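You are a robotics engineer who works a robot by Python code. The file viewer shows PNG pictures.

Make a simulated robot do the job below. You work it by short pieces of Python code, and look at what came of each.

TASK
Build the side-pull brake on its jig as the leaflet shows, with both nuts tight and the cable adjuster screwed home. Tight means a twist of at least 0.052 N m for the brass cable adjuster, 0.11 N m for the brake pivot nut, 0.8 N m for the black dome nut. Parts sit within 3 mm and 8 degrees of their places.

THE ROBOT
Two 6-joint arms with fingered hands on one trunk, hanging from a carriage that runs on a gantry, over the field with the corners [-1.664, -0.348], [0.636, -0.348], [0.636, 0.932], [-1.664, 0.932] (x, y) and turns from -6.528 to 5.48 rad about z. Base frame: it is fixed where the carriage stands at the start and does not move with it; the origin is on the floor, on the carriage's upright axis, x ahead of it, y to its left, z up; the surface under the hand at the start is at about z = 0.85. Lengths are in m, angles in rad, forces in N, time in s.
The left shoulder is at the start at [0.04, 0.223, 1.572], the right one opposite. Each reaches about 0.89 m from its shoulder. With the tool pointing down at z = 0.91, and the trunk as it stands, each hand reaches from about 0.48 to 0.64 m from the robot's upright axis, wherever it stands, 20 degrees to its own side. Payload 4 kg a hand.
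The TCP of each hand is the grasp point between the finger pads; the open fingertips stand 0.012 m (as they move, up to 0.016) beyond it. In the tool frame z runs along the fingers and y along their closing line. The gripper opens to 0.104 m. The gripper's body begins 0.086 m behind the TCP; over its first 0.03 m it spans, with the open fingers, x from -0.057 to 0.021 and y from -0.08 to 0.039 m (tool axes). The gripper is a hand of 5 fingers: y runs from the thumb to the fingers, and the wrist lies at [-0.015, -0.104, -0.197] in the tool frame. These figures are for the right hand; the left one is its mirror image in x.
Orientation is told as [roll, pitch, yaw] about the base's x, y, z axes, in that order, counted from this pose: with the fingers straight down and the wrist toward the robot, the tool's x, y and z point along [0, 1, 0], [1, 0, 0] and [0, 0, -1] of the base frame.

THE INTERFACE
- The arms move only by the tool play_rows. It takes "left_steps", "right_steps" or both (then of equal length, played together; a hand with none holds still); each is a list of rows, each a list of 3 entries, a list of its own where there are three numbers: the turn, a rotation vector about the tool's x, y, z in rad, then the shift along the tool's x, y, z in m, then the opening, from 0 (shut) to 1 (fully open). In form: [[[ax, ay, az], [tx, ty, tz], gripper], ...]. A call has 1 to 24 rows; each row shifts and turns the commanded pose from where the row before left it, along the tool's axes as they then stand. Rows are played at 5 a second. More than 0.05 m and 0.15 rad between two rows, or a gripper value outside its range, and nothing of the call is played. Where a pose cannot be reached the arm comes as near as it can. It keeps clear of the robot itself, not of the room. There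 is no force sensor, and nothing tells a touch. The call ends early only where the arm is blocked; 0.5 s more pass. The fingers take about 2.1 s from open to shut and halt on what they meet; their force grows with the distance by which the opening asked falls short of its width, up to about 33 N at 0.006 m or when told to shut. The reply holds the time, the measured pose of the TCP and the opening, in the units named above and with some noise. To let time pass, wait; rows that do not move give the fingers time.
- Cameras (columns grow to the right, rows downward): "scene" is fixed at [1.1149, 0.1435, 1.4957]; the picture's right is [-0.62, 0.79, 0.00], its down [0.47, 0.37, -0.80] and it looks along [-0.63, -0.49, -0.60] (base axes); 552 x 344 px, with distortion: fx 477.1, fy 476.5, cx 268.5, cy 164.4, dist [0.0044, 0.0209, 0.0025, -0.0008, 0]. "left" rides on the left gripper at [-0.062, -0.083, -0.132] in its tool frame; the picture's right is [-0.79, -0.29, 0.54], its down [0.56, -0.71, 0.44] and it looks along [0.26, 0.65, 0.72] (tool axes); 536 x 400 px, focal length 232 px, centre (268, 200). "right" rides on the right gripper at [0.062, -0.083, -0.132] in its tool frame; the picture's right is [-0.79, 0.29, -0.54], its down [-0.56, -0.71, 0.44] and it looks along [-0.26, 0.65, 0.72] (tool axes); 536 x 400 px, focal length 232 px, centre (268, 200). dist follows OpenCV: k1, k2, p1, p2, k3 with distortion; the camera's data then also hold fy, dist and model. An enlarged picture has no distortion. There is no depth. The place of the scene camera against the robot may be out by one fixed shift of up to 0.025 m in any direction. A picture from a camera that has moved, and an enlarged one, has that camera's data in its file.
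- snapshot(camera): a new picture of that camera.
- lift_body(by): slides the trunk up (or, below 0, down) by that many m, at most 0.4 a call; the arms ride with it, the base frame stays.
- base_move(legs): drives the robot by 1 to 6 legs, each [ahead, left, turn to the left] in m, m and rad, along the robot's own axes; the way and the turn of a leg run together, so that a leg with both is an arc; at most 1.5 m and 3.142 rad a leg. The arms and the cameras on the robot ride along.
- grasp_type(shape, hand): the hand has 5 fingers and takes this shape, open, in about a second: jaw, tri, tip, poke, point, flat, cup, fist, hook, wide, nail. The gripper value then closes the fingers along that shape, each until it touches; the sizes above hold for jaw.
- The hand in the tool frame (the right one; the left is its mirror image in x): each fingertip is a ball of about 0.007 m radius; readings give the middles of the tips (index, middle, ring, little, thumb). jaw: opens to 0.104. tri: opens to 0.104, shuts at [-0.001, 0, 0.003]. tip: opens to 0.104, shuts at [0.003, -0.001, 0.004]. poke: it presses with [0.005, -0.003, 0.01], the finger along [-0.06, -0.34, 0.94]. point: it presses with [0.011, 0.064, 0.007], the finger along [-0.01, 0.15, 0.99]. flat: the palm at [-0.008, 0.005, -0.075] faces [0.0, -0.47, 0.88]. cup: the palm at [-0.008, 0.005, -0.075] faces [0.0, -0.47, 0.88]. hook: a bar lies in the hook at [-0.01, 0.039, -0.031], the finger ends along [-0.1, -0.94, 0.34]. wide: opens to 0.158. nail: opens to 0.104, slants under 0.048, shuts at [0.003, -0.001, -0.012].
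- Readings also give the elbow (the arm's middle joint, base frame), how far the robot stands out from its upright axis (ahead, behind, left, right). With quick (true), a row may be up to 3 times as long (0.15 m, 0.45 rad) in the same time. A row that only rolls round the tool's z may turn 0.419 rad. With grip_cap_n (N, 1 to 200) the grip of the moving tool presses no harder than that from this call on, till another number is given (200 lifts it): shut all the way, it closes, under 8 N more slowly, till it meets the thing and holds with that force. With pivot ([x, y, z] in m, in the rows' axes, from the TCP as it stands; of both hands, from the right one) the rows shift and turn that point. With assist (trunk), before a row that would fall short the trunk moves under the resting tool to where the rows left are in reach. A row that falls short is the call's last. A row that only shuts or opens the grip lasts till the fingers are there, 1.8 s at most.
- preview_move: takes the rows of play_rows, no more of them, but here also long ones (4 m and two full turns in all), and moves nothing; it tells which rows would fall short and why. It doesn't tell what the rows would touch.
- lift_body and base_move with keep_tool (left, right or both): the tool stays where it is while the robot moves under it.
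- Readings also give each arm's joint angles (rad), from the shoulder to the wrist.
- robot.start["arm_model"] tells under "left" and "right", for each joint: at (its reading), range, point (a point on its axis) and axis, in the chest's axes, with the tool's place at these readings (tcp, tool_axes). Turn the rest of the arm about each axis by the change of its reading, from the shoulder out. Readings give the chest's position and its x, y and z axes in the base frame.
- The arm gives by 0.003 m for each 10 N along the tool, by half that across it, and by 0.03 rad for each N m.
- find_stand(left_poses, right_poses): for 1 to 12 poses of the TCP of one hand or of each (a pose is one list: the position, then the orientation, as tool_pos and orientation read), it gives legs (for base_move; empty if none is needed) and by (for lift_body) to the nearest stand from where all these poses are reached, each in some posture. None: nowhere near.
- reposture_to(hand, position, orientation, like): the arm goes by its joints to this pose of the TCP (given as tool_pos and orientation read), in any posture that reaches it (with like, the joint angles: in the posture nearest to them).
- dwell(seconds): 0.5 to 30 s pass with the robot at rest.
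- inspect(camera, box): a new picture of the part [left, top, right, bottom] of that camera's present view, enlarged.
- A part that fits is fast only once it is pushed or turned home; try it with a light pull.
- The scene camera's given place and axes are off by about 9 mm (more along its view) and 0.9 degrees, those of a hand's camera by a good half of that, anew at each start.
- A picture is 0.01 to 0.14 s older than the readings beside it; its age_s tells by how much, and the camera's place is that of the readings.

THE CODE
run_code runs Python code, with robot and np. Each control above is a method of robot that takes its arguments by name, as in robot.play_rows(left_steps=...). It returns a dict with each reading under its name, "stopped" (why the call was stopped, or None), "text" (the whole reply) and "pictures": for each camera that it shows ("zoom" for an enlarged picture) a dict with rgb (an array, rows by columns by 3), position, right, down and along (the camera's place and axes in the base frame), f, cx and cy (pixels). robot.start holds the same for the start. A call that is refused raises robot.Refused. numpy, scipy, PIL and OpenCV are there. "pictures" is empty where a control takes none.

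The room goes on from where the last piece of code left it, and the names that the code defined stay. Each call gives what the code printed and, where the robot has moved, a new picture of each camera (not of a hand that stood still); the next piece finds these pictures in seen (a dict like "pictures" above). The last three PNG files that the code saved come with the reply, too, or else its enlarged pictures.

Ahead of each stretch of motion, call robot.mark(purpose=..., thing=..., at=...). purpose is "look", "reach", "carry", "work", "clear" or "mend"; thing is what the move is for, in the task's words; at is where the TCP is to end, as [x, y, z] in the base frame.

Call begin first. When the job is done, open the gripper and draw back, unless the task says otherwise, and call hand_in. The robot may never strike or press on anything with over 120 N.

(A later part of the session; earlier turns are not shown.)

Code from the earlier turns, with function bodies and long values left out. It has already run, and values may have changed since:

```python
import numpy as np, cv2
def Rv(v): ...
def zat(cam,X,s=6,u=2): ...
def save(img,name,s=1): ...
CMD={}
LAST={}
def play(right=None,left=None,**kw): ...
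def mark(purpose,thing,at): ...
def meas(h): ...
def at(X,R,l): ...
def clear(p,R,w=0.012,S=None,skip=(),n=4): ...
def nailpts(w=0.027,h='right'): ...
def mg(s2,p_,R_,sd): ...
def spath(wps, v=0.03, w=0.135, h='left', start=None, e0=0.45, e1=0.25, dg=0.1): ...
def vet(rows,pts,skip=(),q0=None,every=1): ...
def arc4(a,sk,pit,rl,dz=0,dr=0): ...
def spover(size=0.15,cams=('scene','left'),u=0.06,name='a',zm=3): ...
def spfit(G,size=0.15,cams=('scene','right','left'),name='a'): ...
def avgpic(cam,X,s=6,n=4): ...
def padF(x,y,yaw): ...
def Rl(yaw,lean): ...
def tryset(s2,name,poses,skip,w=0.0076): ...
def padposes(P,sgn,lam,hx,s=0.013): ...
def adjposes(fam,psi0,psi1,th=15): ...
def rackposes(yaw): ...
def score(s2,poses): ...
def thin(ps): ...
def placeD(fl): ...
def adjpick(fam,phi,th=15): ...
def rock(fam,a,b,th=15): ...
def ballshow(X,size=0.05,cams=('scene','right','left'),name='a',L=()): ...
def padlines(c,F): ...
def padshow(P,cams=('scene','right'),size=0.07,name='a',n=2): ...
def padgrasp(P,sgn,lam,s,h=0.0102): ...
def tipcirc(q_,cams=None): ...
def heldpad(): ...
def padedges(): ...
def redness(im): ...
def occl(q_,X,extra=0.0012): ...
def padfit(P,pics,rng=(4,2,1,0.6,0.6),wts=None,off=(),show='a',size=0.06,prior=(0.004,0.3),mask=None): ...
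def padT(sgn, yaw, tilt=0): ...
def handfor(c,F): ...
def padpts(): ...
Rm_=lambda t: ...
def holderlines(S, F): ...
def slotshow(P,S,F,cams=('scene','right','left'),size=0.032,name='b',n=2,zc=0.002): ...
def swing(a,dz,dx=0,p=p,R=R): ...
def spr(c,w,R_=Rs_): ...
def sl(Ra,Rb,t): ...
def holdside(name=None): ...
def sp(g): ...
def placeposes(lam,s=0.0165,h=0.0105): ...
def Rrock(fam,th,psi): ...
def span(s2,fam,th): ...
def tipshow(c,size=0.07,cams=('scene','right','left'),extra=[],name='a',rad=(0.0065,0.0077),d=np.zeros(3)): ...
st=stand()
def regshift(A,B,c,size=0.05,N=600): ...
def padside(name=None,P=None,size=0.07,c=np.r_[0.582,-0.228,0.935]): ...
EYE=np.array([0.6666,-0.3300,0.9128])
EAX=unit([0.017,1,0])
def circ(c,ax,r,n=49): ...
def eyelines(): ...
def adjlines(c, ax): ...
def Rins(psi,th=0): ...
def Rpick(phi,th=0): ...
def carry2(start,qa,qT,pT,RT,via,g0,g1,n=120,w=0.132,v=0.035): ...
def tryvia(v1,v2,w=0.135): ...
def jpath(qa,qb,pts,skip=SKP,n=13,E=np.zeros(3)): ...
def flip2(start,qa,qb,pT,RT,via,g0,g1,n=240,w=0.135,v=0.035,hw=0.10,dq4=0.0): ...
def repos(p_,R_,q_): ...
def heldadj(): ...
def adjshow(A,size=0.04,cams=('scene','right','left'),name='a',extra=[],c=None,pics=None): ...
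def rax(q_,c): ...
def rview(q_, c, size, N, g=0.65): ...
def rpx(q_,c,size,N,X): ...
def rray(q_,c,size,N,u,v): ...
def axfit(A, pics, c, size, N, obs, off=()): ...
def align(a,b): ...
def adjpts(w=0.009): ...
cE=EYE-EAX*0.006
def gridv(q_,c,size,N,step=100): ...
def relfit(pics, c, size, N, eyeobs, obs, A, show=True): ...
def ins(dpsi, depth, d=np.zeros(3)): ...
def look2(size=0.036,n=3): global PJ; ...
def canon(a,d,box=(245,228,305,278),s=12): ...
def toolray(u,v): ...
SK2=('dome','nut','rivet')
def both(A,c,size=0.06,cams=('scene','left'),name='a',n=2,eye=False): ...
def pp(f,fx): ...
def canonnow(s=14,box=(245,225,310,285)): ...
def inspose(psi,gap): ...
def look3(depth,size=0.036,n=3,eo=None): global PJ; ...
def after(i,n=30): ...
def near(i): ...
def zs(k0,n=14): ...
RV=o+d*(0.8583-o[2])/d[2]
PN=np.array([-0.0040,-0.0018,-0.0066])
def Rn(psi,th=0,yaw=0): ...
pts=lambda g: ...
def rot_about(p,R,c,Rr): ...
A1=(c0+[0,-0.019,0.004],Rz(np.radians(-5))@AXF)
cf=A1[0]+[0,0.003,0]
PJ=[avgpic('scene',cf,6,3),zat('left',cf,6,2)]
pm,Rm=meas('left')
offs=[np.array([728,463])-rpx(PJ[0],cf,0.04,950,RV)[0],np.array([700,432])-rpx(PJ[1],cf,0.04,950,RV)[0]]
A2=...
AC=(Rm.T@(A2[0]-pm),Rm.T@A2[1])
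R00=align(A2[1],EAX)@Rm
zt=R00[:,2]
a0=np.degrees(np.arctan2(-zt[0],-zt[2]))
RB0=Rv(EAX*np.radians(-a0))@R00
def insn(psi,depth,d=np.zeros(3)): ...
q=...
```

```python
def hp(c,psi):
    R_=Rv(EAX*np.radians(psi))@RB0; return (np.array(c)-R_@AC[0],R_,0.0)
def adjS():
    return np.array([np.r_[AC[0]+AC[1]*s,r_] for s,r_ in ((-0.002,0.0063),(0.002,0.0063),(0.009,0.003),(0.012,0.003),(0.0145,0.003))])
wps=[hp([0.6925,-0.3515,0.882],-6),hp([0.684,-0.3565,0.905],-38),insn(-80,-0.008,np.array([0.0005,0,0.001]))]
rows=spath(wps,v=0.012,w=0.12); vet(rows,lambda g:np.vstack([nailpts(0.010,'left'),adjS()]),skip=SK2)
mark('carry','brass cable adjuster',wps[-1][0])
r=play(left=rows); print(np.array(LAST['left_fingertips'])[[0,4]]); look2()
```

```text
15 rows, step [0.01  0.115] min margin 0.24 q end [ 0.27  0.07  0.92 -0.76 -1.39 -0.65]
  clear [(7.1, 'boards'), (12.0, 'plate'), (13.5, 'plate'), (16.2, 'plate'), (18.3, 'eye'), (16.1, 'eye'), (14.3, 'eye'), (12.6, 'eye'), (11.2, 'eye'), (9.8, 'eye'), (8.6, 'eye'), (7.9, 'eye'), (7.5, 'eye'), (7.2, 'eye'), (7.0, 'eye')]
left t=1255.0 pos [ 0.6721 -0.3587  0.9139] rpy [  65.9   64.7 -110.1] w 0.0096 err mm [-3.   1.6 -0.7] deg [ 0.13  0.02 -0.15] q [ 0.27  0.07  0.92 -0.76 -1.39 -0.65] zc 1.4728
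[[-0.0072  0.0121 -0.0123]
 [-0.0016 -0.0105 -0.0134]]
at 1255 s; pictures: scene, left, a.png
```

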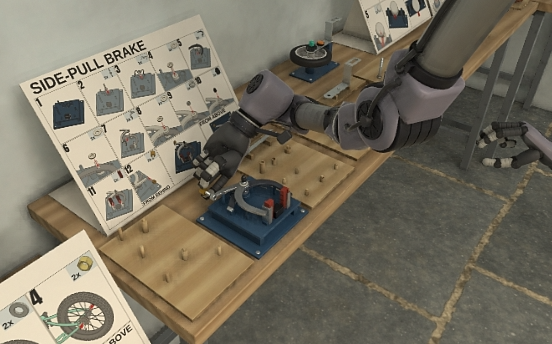

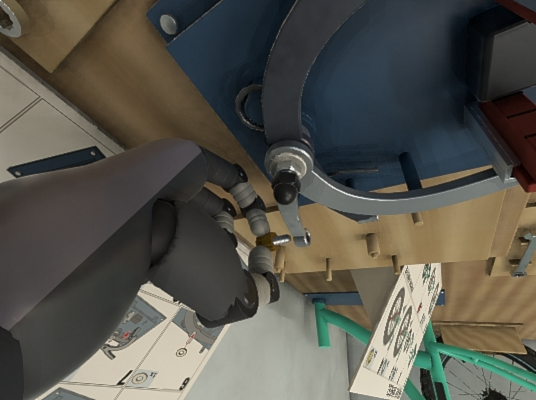

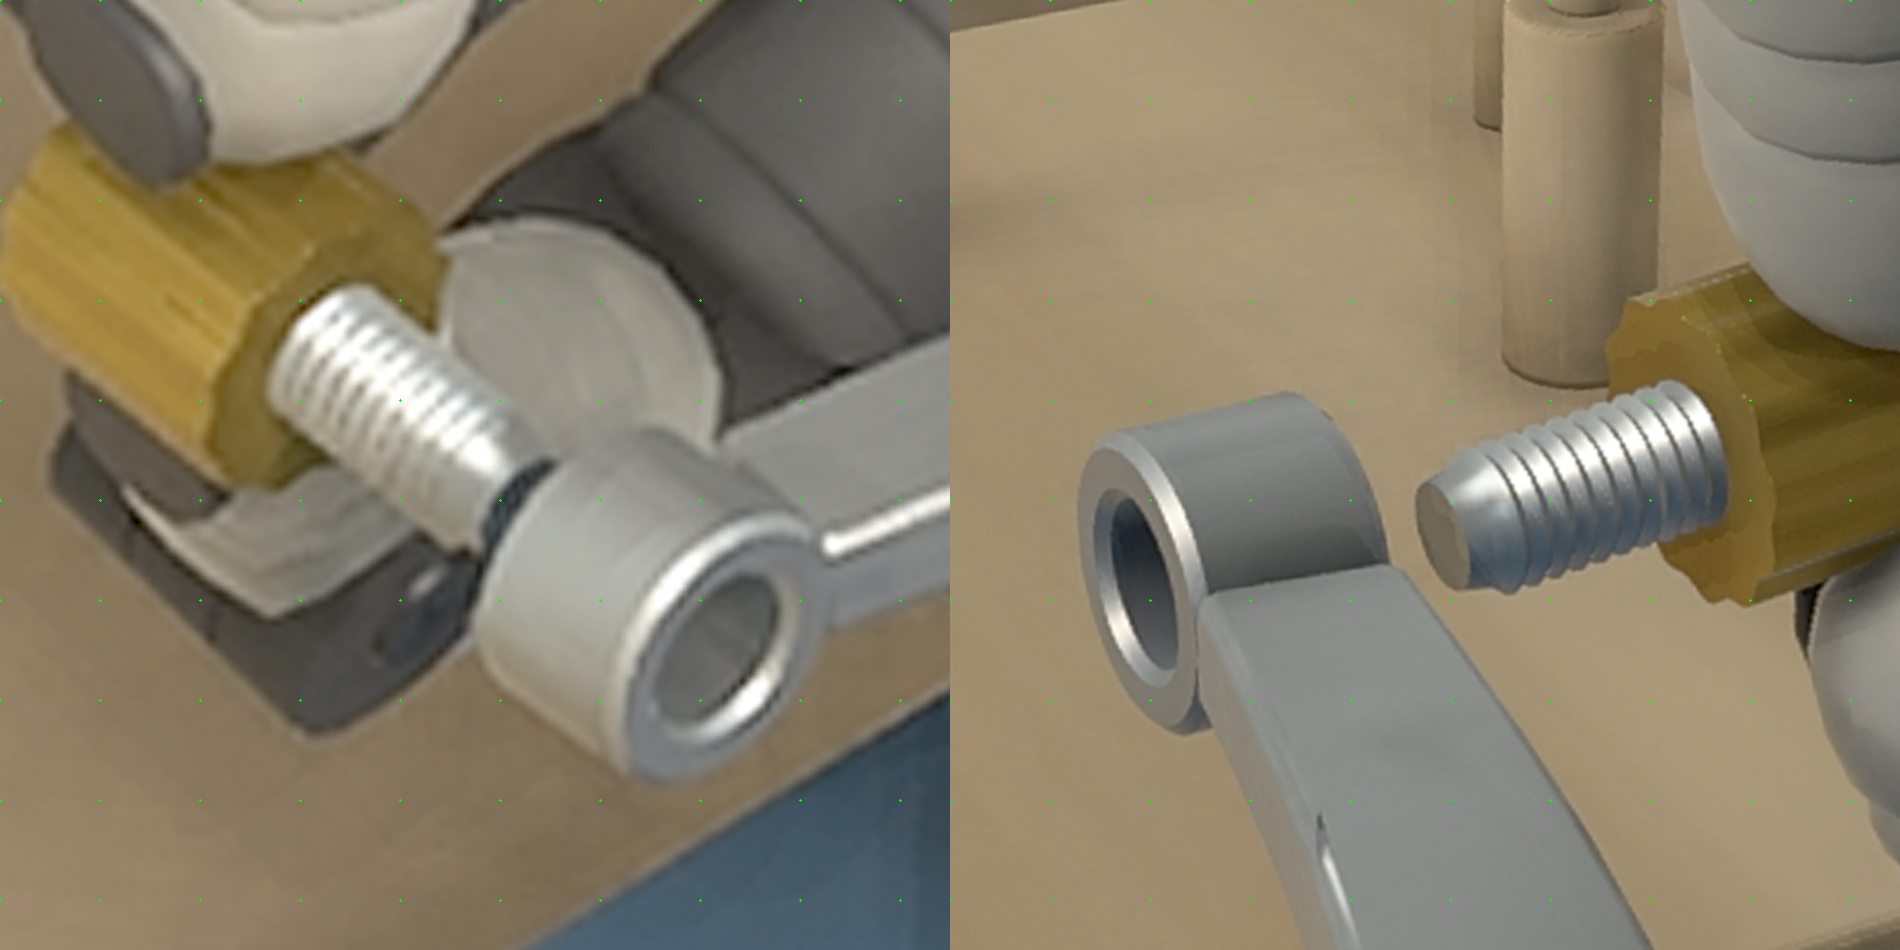

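```python
p,R=CMD['left']; Ag=(p+R@AC[0],R@AC[1])
An=relfit(PJ,cE,0.036,950,[(720,649),(192,585)],[(0,0.0061,325,353),(0,0.0172,516,506),(1,0.0061,738,451),(1,0.0172,492,533)],Ag)
print('rel to commanded',((An[0]-Ag[0])*1000).round(1), (R.T@An[1]).round(3),AC[1].round(3)); pm,Rm=meas('left'); print((Rm.T@(An[0]-pm)*1000).round(1))
```

```text
eye off px [[-3. -6.]
 [57. 26.]]
d [-0.64  3.98 -0.51] off [] res [-0.14 -0.07  0.06 -0.04  0.1   0.05 -0.18  0.05]
tip in eye frame mm [-0.42 -4.07 -0.66] head [ -0.2  -21.03   0.49] axis deg x,z [-0.7 -3.9]
rel to commanded [-0.6  4.  -0.5] [-0.938 -0.342  0.053] [-0.913 -0.406  0.053]
[-7.9 -1.6 -5.6]
at 1255 s; pictures: a.png
```

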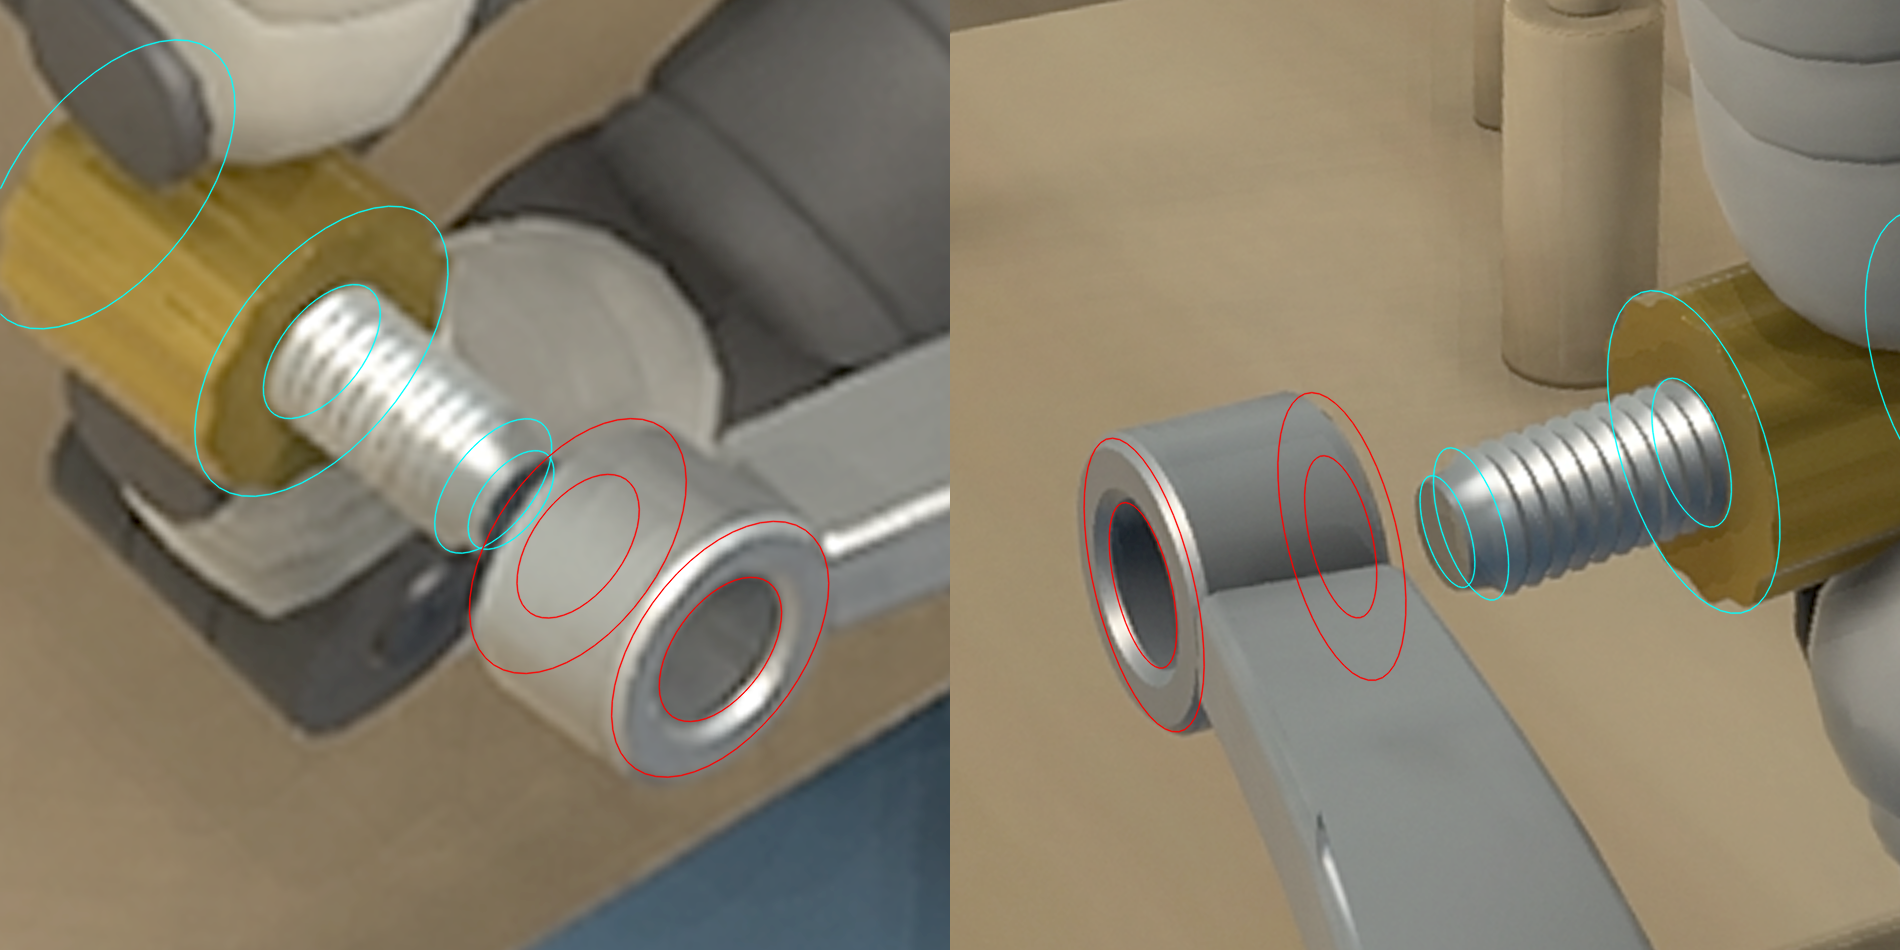

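```python
AC0=AC; AC=(R.T@(An[0]-p),R.T@An[1]); RB=align(An[1],EAX)@R
rows=[ins(0,-0.003),ins(0,-0.001),ins(0,0.0007),ins(0,0.0015),ins(0,0.0015)]
mark('carry','brass cable adjuster, tip into the eye',rows[-1][0])
r=play(left=rows); print(np.array(LAST['left_fingertips'])[[0,4]]); look2()
```

```text
left t=1256.0 pos [ 0.6731 -0.3543  0.9128] rpy [  62.2   68.1 -114.3] w 0.0096 err mm [-2.1  0.7 -0.7] deg [-0.06  0.17 -0.28] q [ 0.27  0.07  0.92 -0.73 -1.42 -0.71] zc 1.4728
[[-0.0072  0.0121 -0.0123]
 [-0.0016 -0.0105 -0.0134]]
at 1256 s; pictures: scene, left, a.png
```

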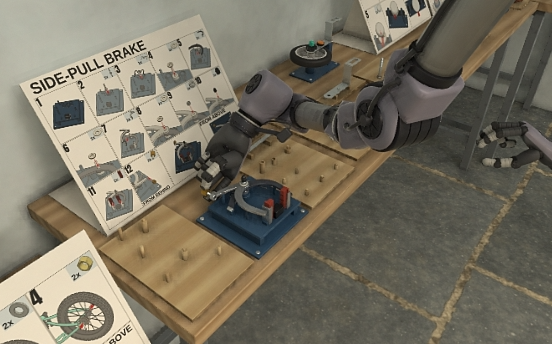

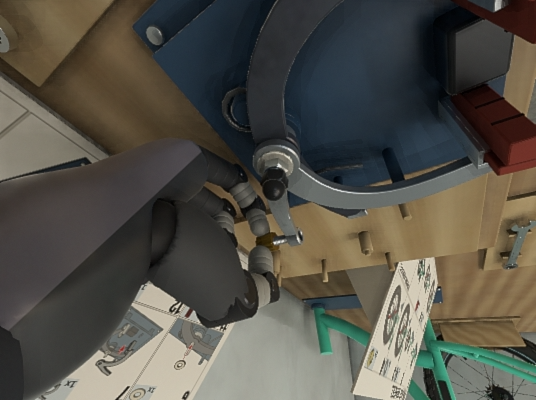

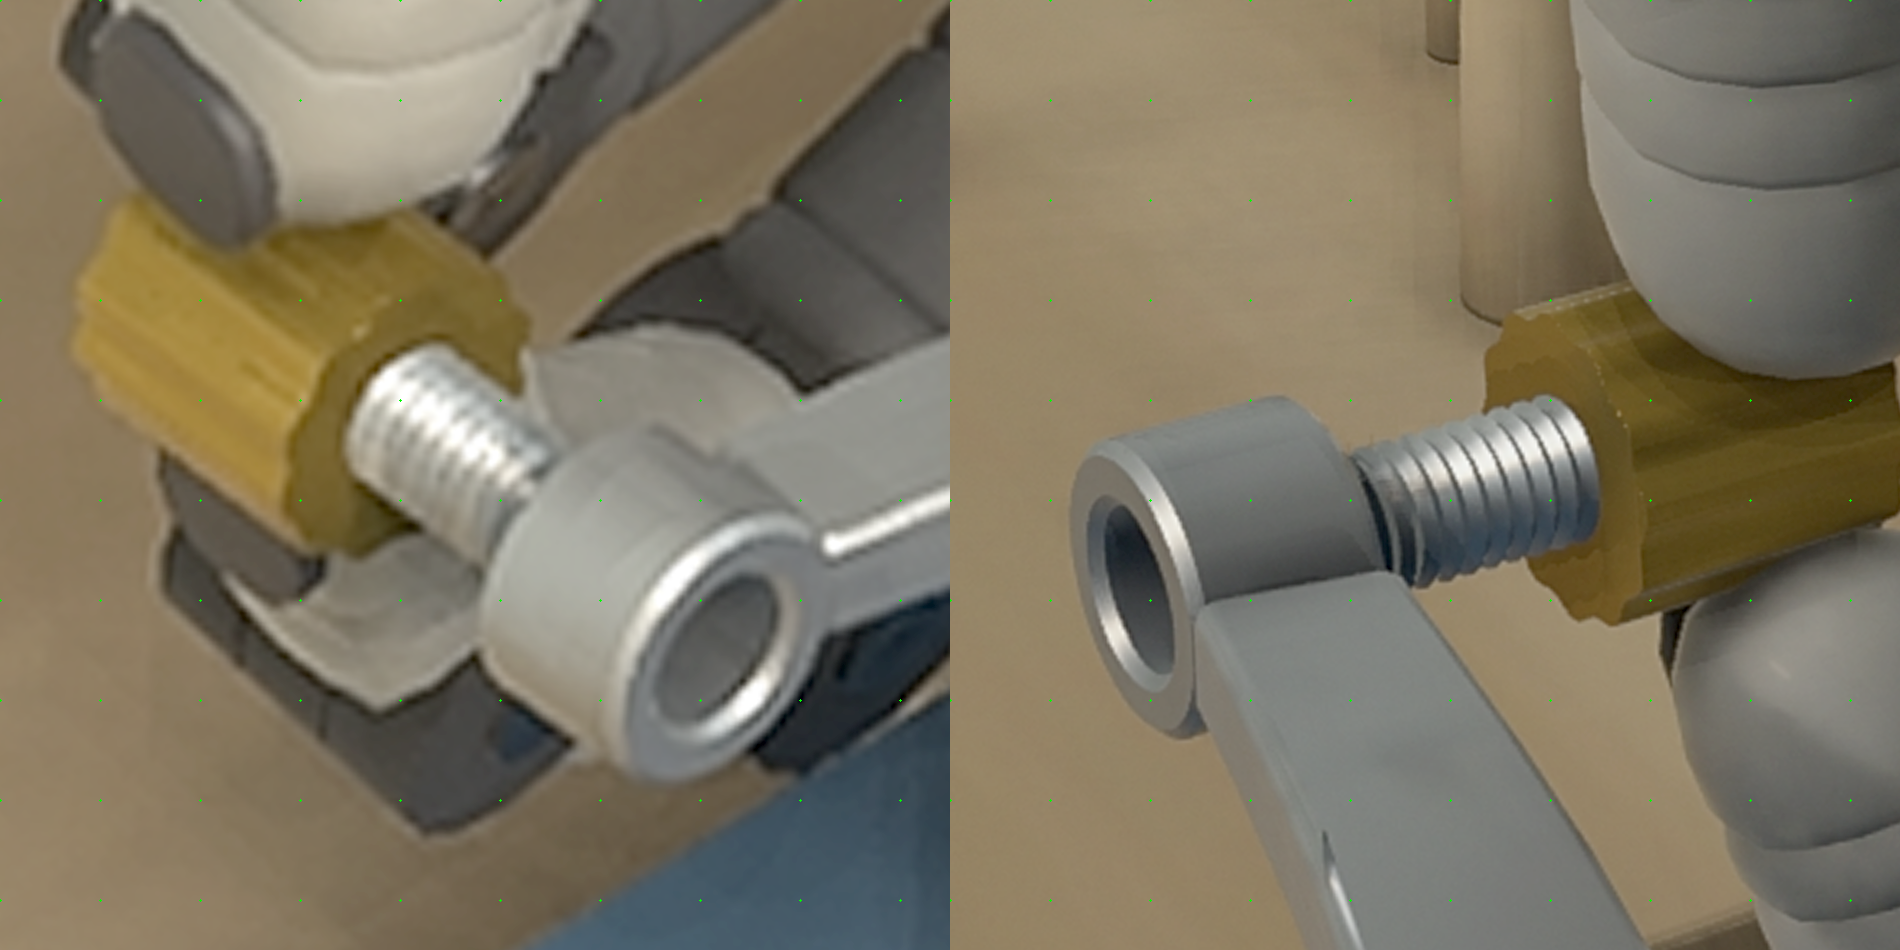

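```python
p,R=CMD['left']; Ag=(p+R@AC[0],R@AC[1])
An=relfit(PJ,cE,0.036,950,[(720,649),(184,591)],[(0,0.0061,405,414),(1,0.0061,614,469),(1,0.0128,458,514),(0,0.0125,512,498)],Ag)
print('rel to commanded',((An[0]-Ag[0])*1000).round(1))
```

```text
eye off px [[-3. -6.]
 [46. 24.]]
d [-0.25 -0.6   0.34] off [] res [-0.05 -0.05 -0.    0.04 -0.02 -0.01  0.03  0.02]
tip in eye frame mm [ 0.16  0.88 -0.01] head [ -0.24 -16.11   0.34] axis deg x,z [ 1.3 -1.2]
rel to commanded [-0.2 -0.6  0.3]
at 1256 s; pictures: a.png
```

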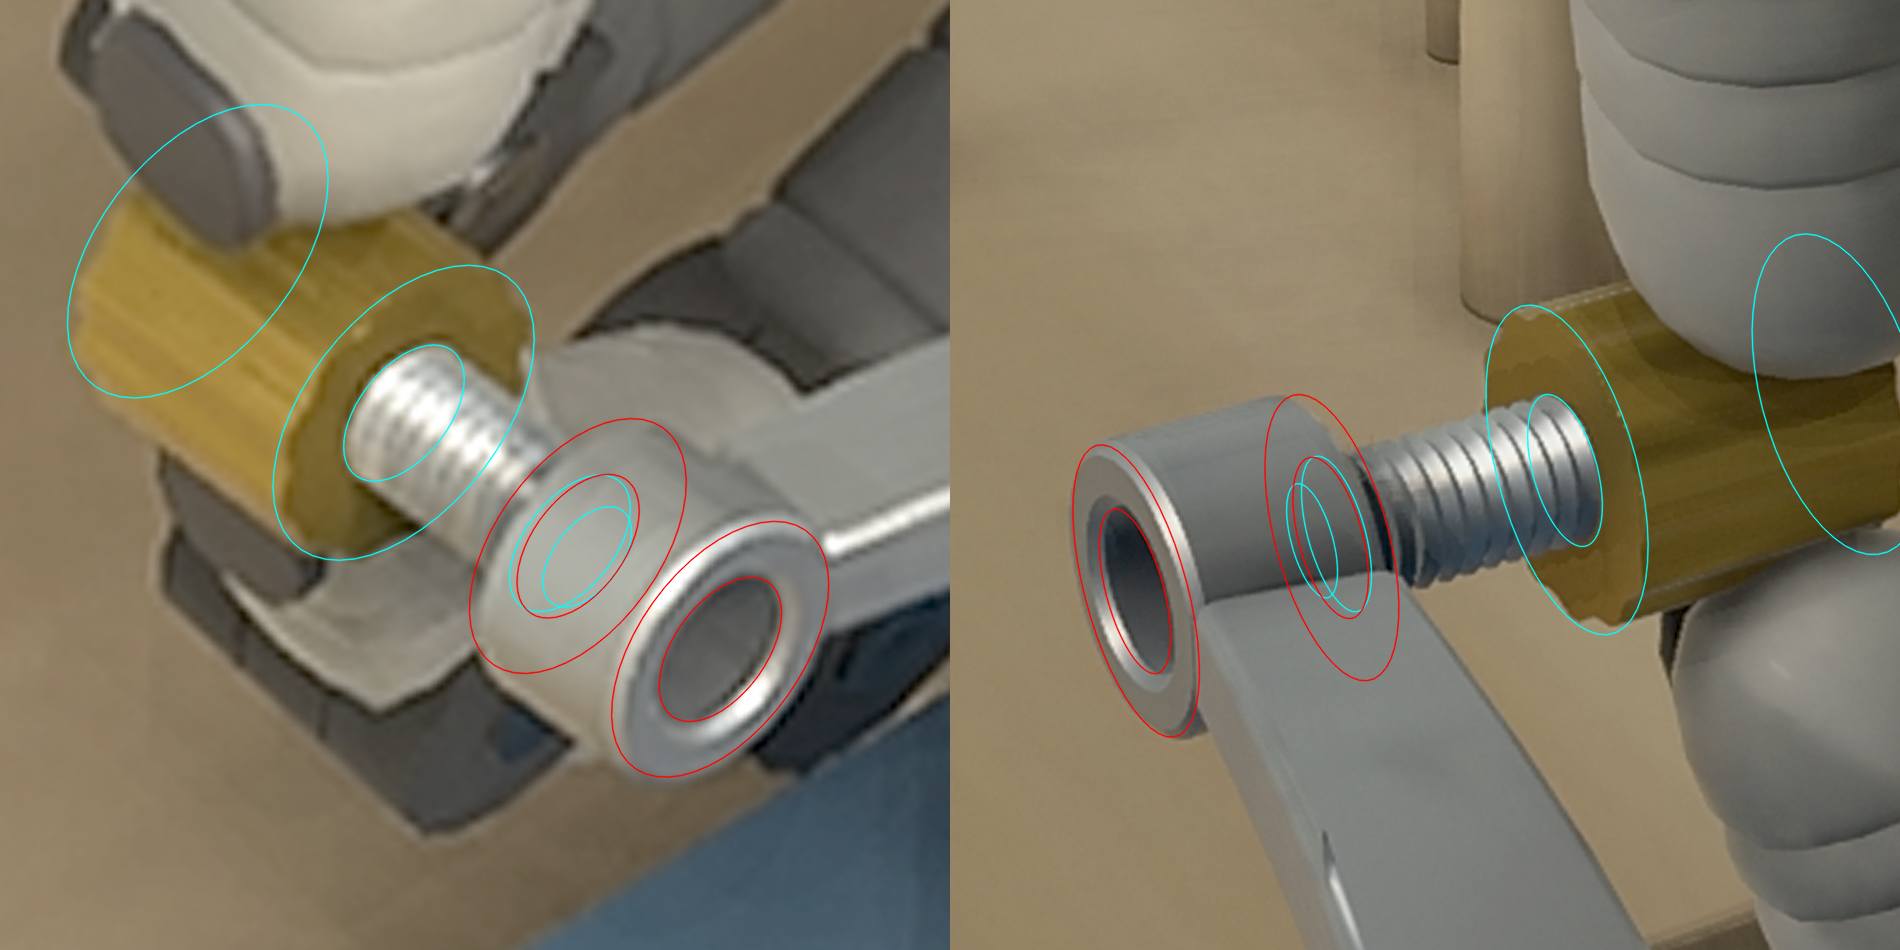

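```python
rows=[ins(0,0.0025),ins(0,0.0035),ins(0,0.004),ins(0,0.004)]
mark('work','brass cable adjuster, pushed to the thread',rows[-1][0])
r=play(left=rows); print(np.array(LAST['left_fingertips'])[[0,4]]); look2()
```

```text
left t=1257.0 pos [ 0.6745 -0.3514  0.913 ] rpy [  62.1   68.1 -114.3] w 0.0091 err mm [-0.8  1.  -0.5] deg [-0.14  0.23 -0.22] q [ 0.26  0.07  0.93 -0.73 -1.42 -0.71] zc 1.4729
[[-0.007   0.0108 -0.0115]
 [ 0.     -0.0102 -0.0143]]
at 1257 s; pictures: scene, a.png
```

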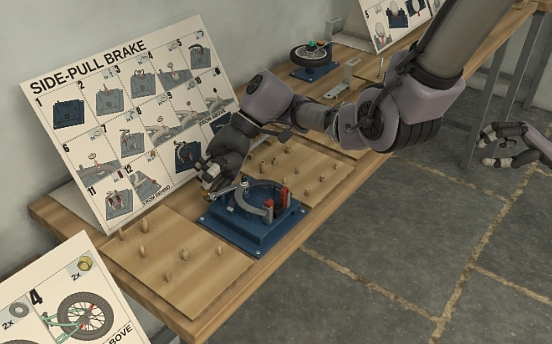

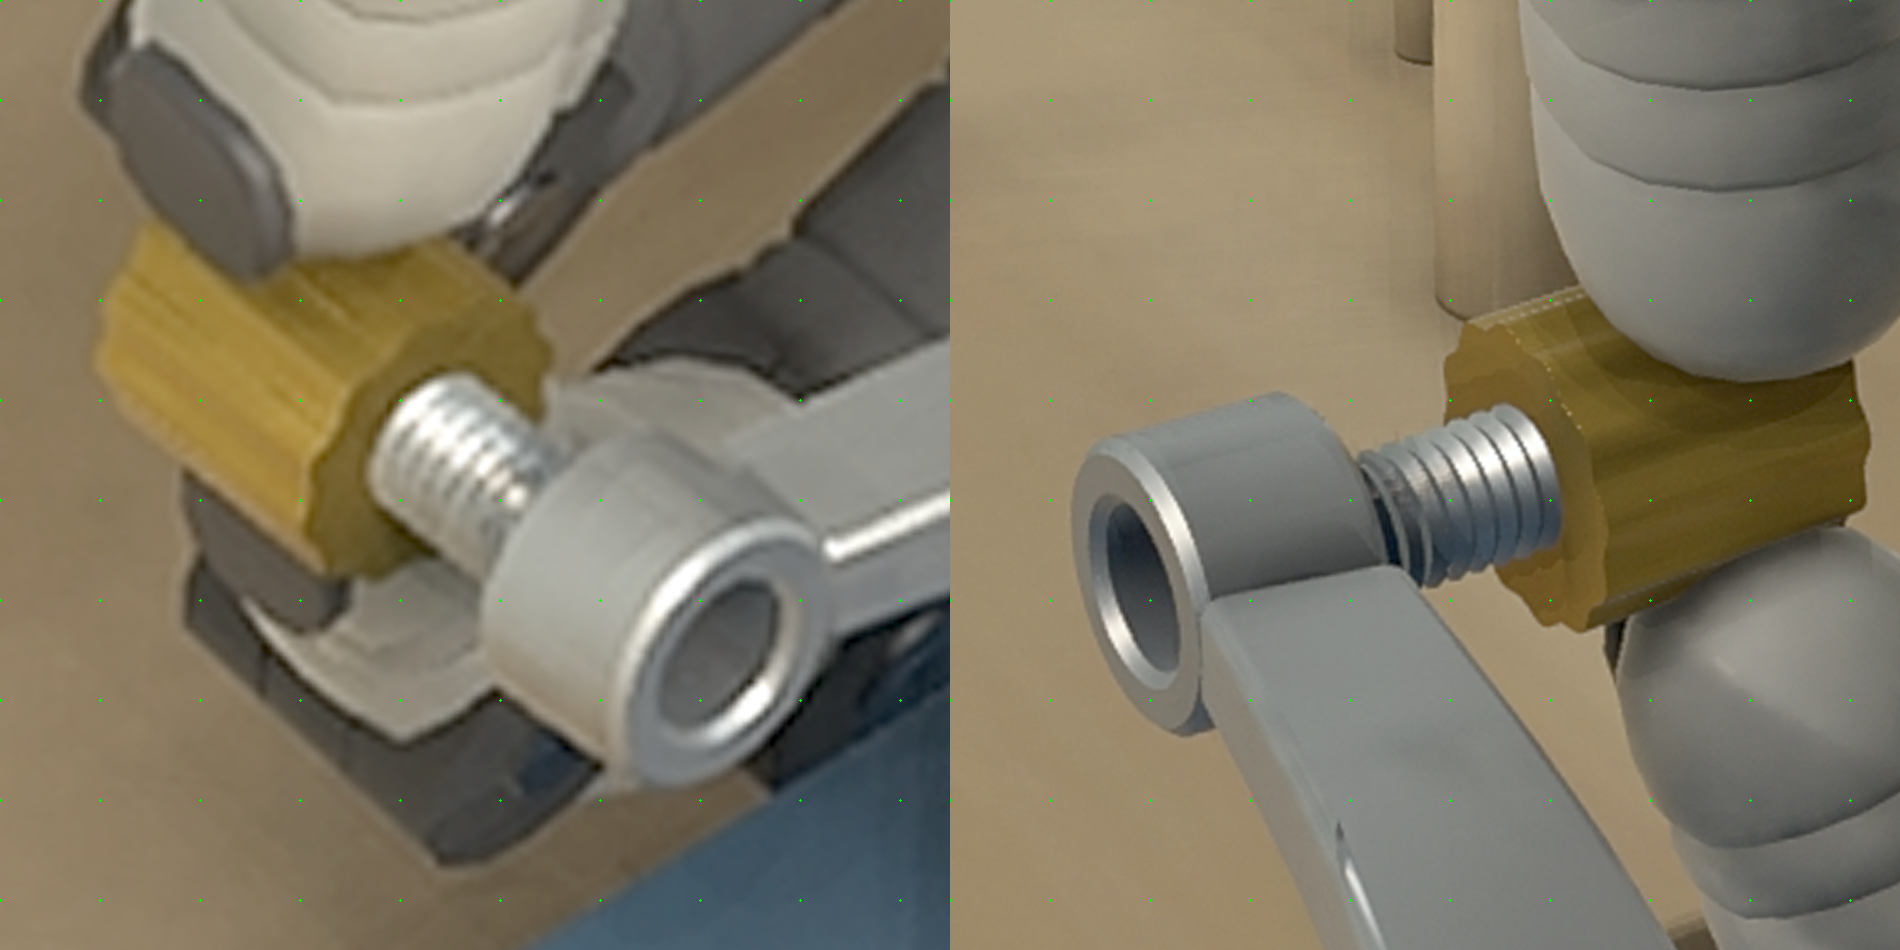

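```python
p,R=CMD['left']; ACt=(np.array([-0.0063,-0.0005,-0.0073]),AC[1])      # head in the hand
D80=(EYE+EAX*(0.004-0.017))-(p+R@ACt[0]); print('offset at -80',(D80*1000).round(1))
def tw(psi,depth=0.004,d=np.zeros(3)):
    R_=Rv(EAX*np.radians(psi+80))@RB; dl=D80*np.interp(psi,[-80,0,30],[1,0.15,0.0])
    return (EYE+EAX*(depth-0.017)+d-dl-R_@ACt[0],R_,0.0)
print((tw(-80)[0]-p)*1000)
rows=[tw(a) for a in (-77,-72,-66,-60,-55,-52,-52)]
mark('work','brass cable adjuster, started in the thread',rows[-1][0])
r=play(left=rows); print(np.array(LAST['left_fingertips'])[[0,4]]); look2()
```

```text
offset at -80 [-1.2  3.7 -0.3]
[0. 0. 0.]
left t=1258.6 pos [ 0.6725 -0.3512  0.9104] rpy [  21.8   48.9 -149.5] w 0.009 err mm [-1.6  0.2  0.7] deg [-0.23 -0.21 -0.2 ] q [ 0.12  0.22  1.38 -0.12 -1.47 -0.86] zc 1.4729
[[-0.007   0.0108 -0.0115]
 [-0.0015 -0.0095 -0.0138]]
at 1259 s; pictures: scene, left, a.png
```

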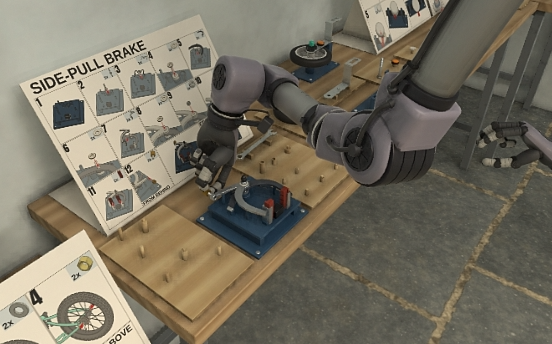

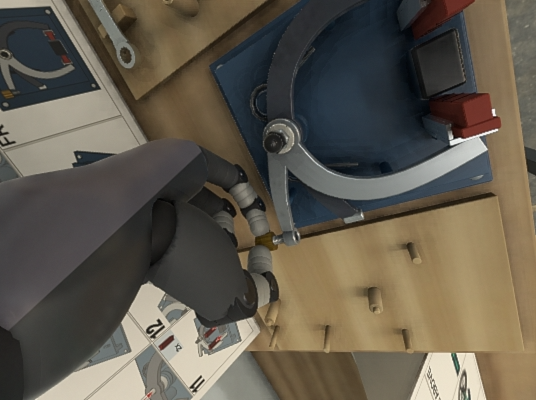

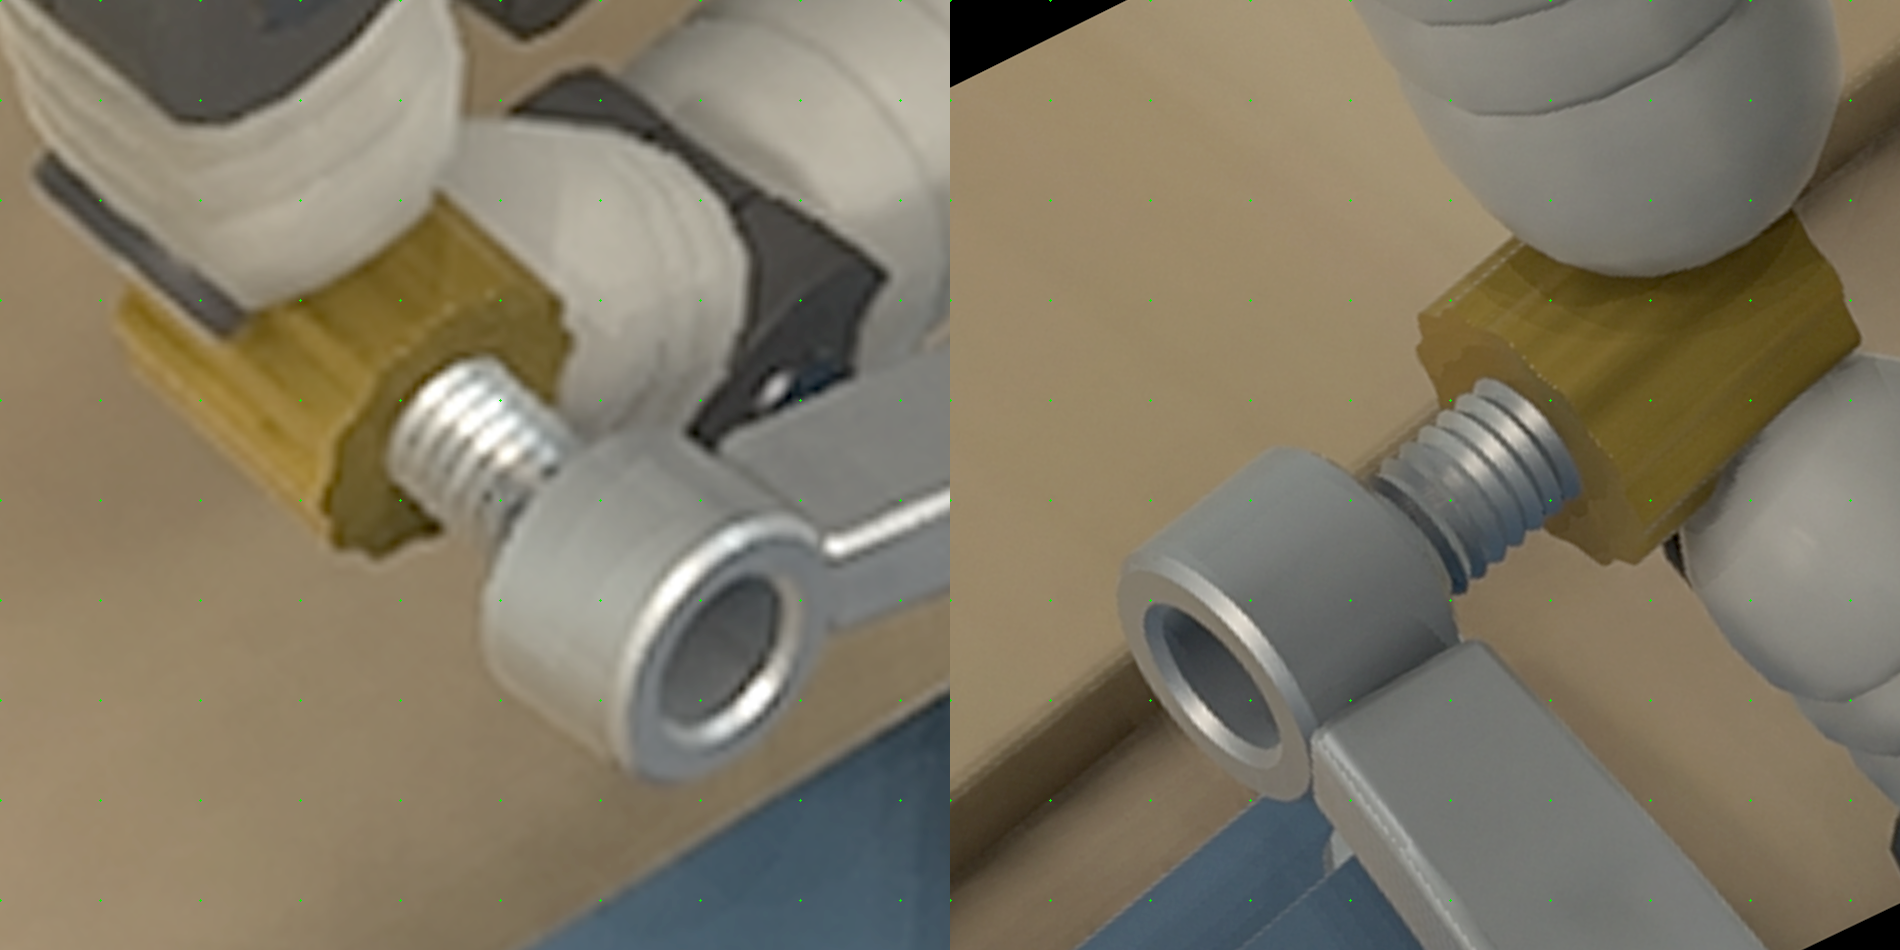

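```python
p,R=CMD['left']; Ag=(EYE+EAX*(0.0026-0.017),EAX)
An=relfit(PJ,cE,0.036,950,[(722,650),(263,676)],[(0,0.0061,449,427),(1,0.0061,577,437),(1,0.0115,477,536),(0,0.011,528,497)],Ag)
print('true - (cmd+AC)',((An[0]-(p+R@ACt[0]))*1000).round(1), 'axis in tool',(R.T@An[1]).round(3),ACt[1].round(3))
```

```text
eye off px [[ -1.  -5.]
 [ 64. -11.]]
d [-0.25  0.58  1.63] off [] res [ 0.04  0.09  0.11 -0.15  0.13 -0.35  0.35  0.31]
tip in eye frame mm [-0.62  2.96 -1.05] head [ -0.26 -13.82   1.63] axis deg x,z [-1.2 -9. ]
true - (cmd+AC) [-1.1  1.8  1.4] axis in tool [-0.969 -0.207  0.132] [-0.938 -0.342  0.053]
at 1259 s; pictures: a.png
```

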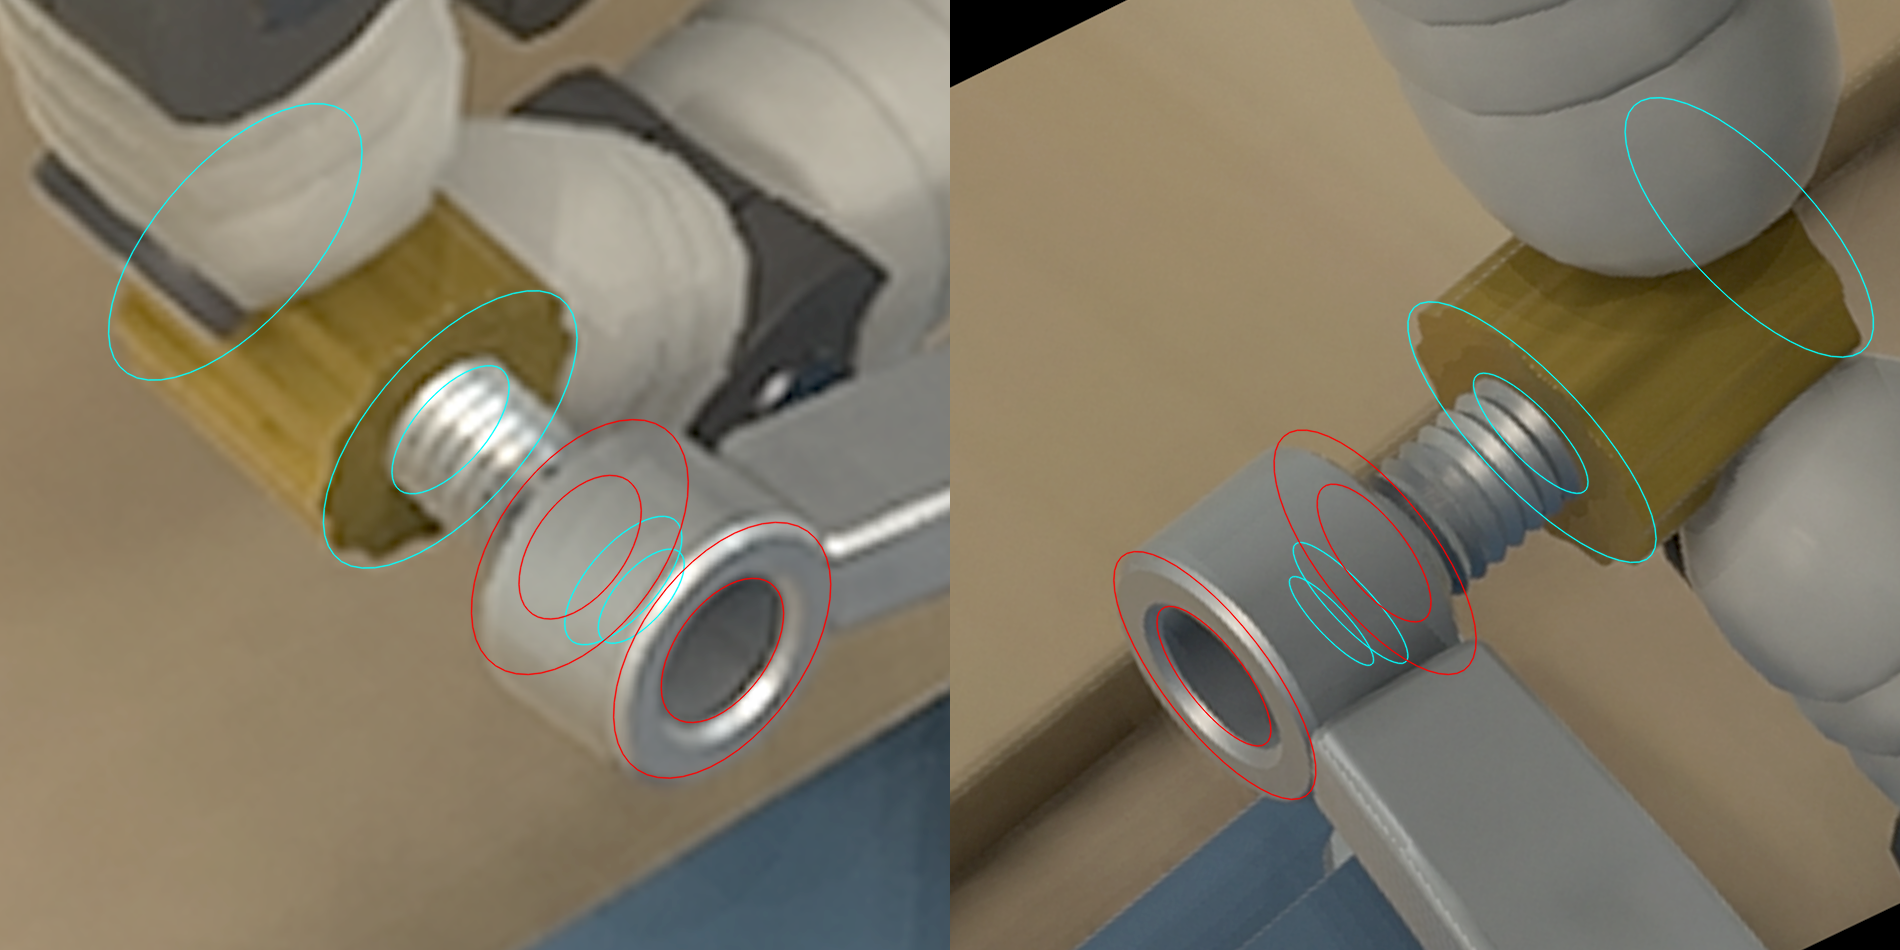

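```python
KO=np.array([0.0005,0.0016,0.0007])
def herr():
    p,R=CMD['left']; pm,Rm=meas('left'); return (pm+Rm@ACt[0])-(p+R@ACt[0])
def tw2(psi,depth,e):
    R_=Rv(EAX*np.radians(psi+80))@RB
    return (EYE+EAX*(depth-0.017)-KO-e-R_@ACt[0],R_,0.0)
e=herr(); print(e*1000,(tw2(-52,0.0035,e)[0]-p)*1000)
rows=[tw2(a,0.0035,e) for a in (-50,-45,-39,-34,-31,-31)]
r=play(left=rows); print(np.array(LAST['left_fingertips'])[[0,4]],herr()*1000); look2()
```

```text
[-1.5953  0.1996  0.6505] [ 0.2607  0.2765 -1.5916]
left t=1260.2 pos [ 0.6708 -0.3508  0.9062] rpy [   8.9   29.9 -157.7] w 0.0082 err mm [-2.   0.2  0.4] deg [-0.07  0.22 -0.01] q [ 0.01  0.44  1.54  0.44 -1.37 -0.83] zc 1.4728
[[-0.007   0.0108 -0.0115]
 [-0.0015 -0.0095 -0.0138]] [-1.9717  0.256   0.436 ]
at 1260 s; pictures: scene, left, a.png
```

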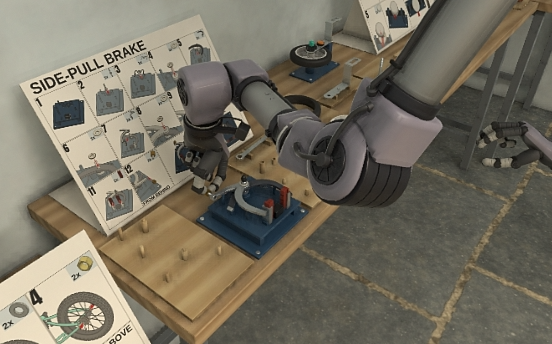

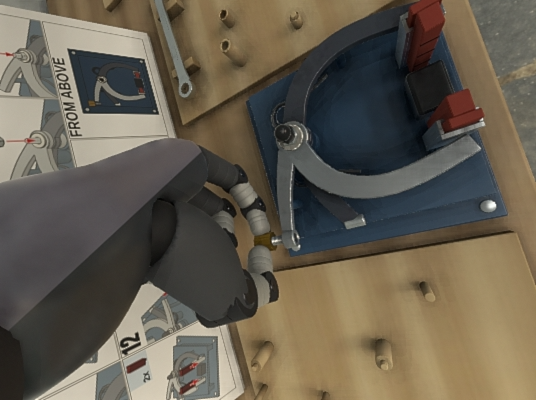

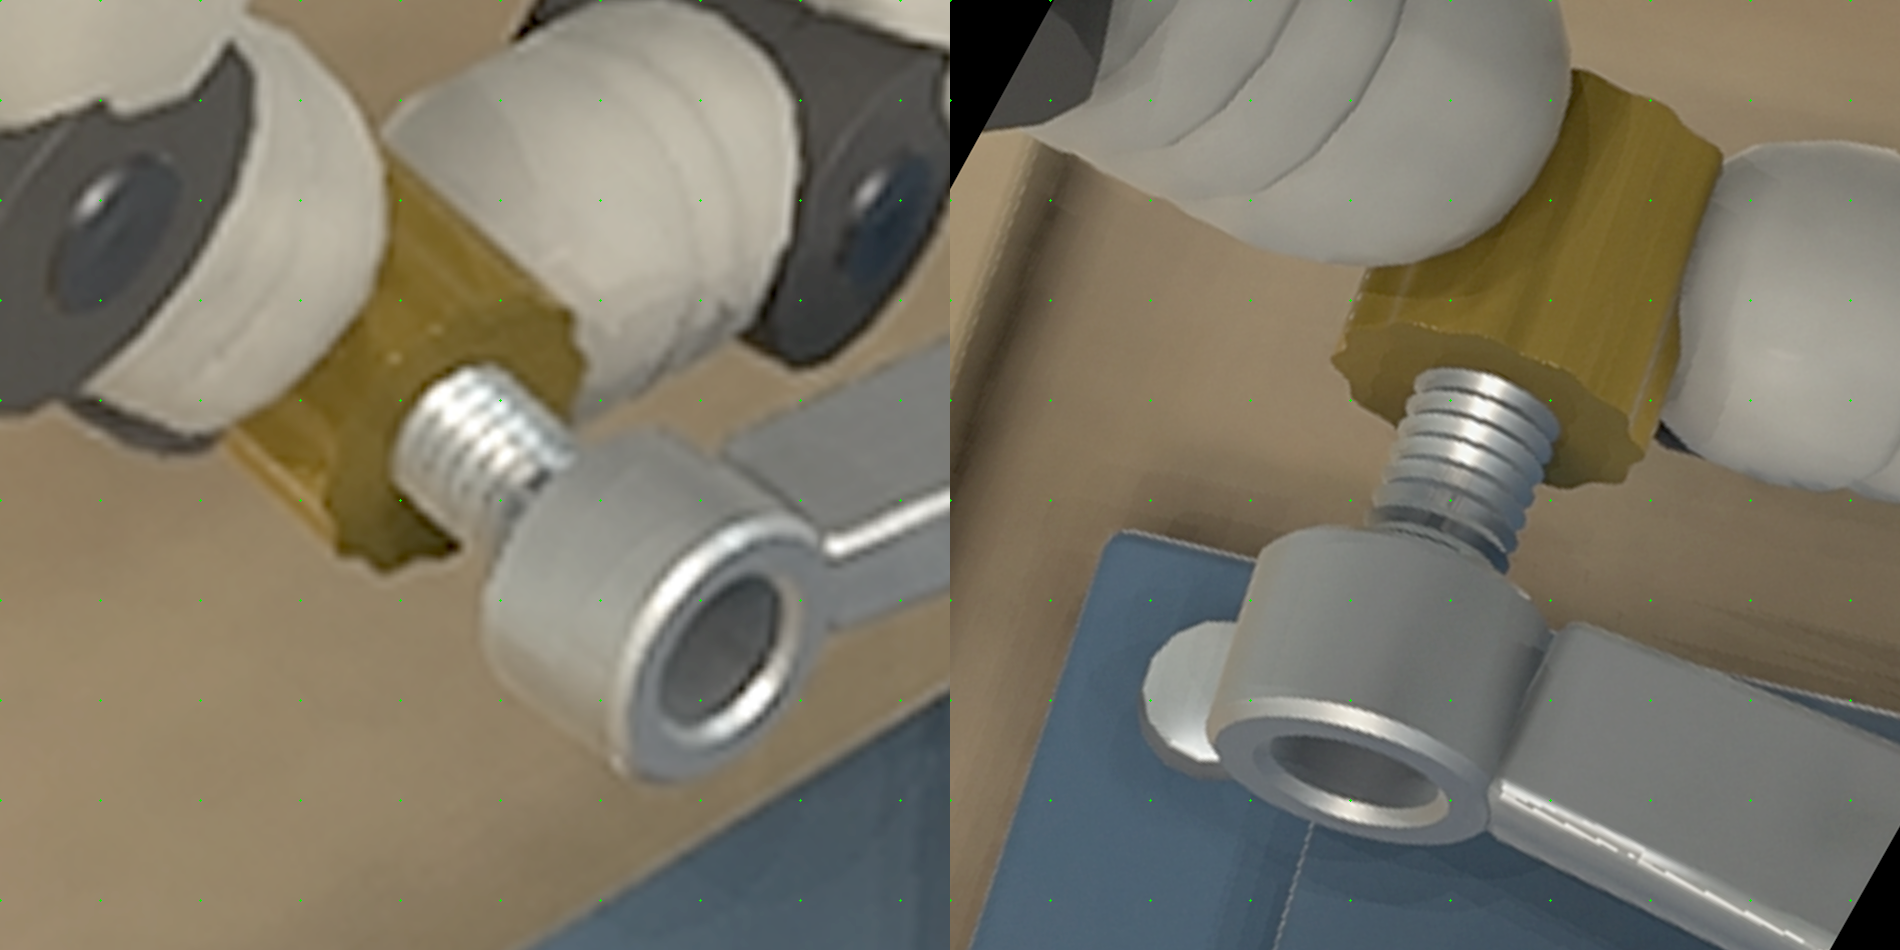

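```python
p,R=CMD['left']; pm,Rm=meas('left'); Ag=(EYE+EAX*(0.003-0.017),EAX)
An=relfit(PJ,cE,0.036,950,[(722,650),(400,771)],[(0,0.0061,455,435),(1,0.0061,539,405),(1,0.0115,492,533),(0,0.011,530,503)],Ag)
print('true - meas',((An[0]-(pm+Rm@ACt[0]))*1000).round(1), 'axis in tool',(R.T@An[1]).round(3),ACt[1].round(3)); save(canonnow(12),'b')
```

```text
eye off px [[ -1.  -5.]
 [ 30. -35.]]
d [-1.17  0.07  0.38] off [] res [ 0.06  0.05 -0.01 -0.1  -0.03 -0.25  0.24  0.16]
tip in eye frame mm [-0.09  2.99 -0.52] head [ -1.17 -13.95   0.38] axis deg x,z [ 3.6 -3. ]
true - meas [-0.3  1.1  1.3] axis in tool [-0.922 -0.364  0.13 ] [-0.938 -0.342  0.053]
at 1260 s; pictures: a.png, b.png
```

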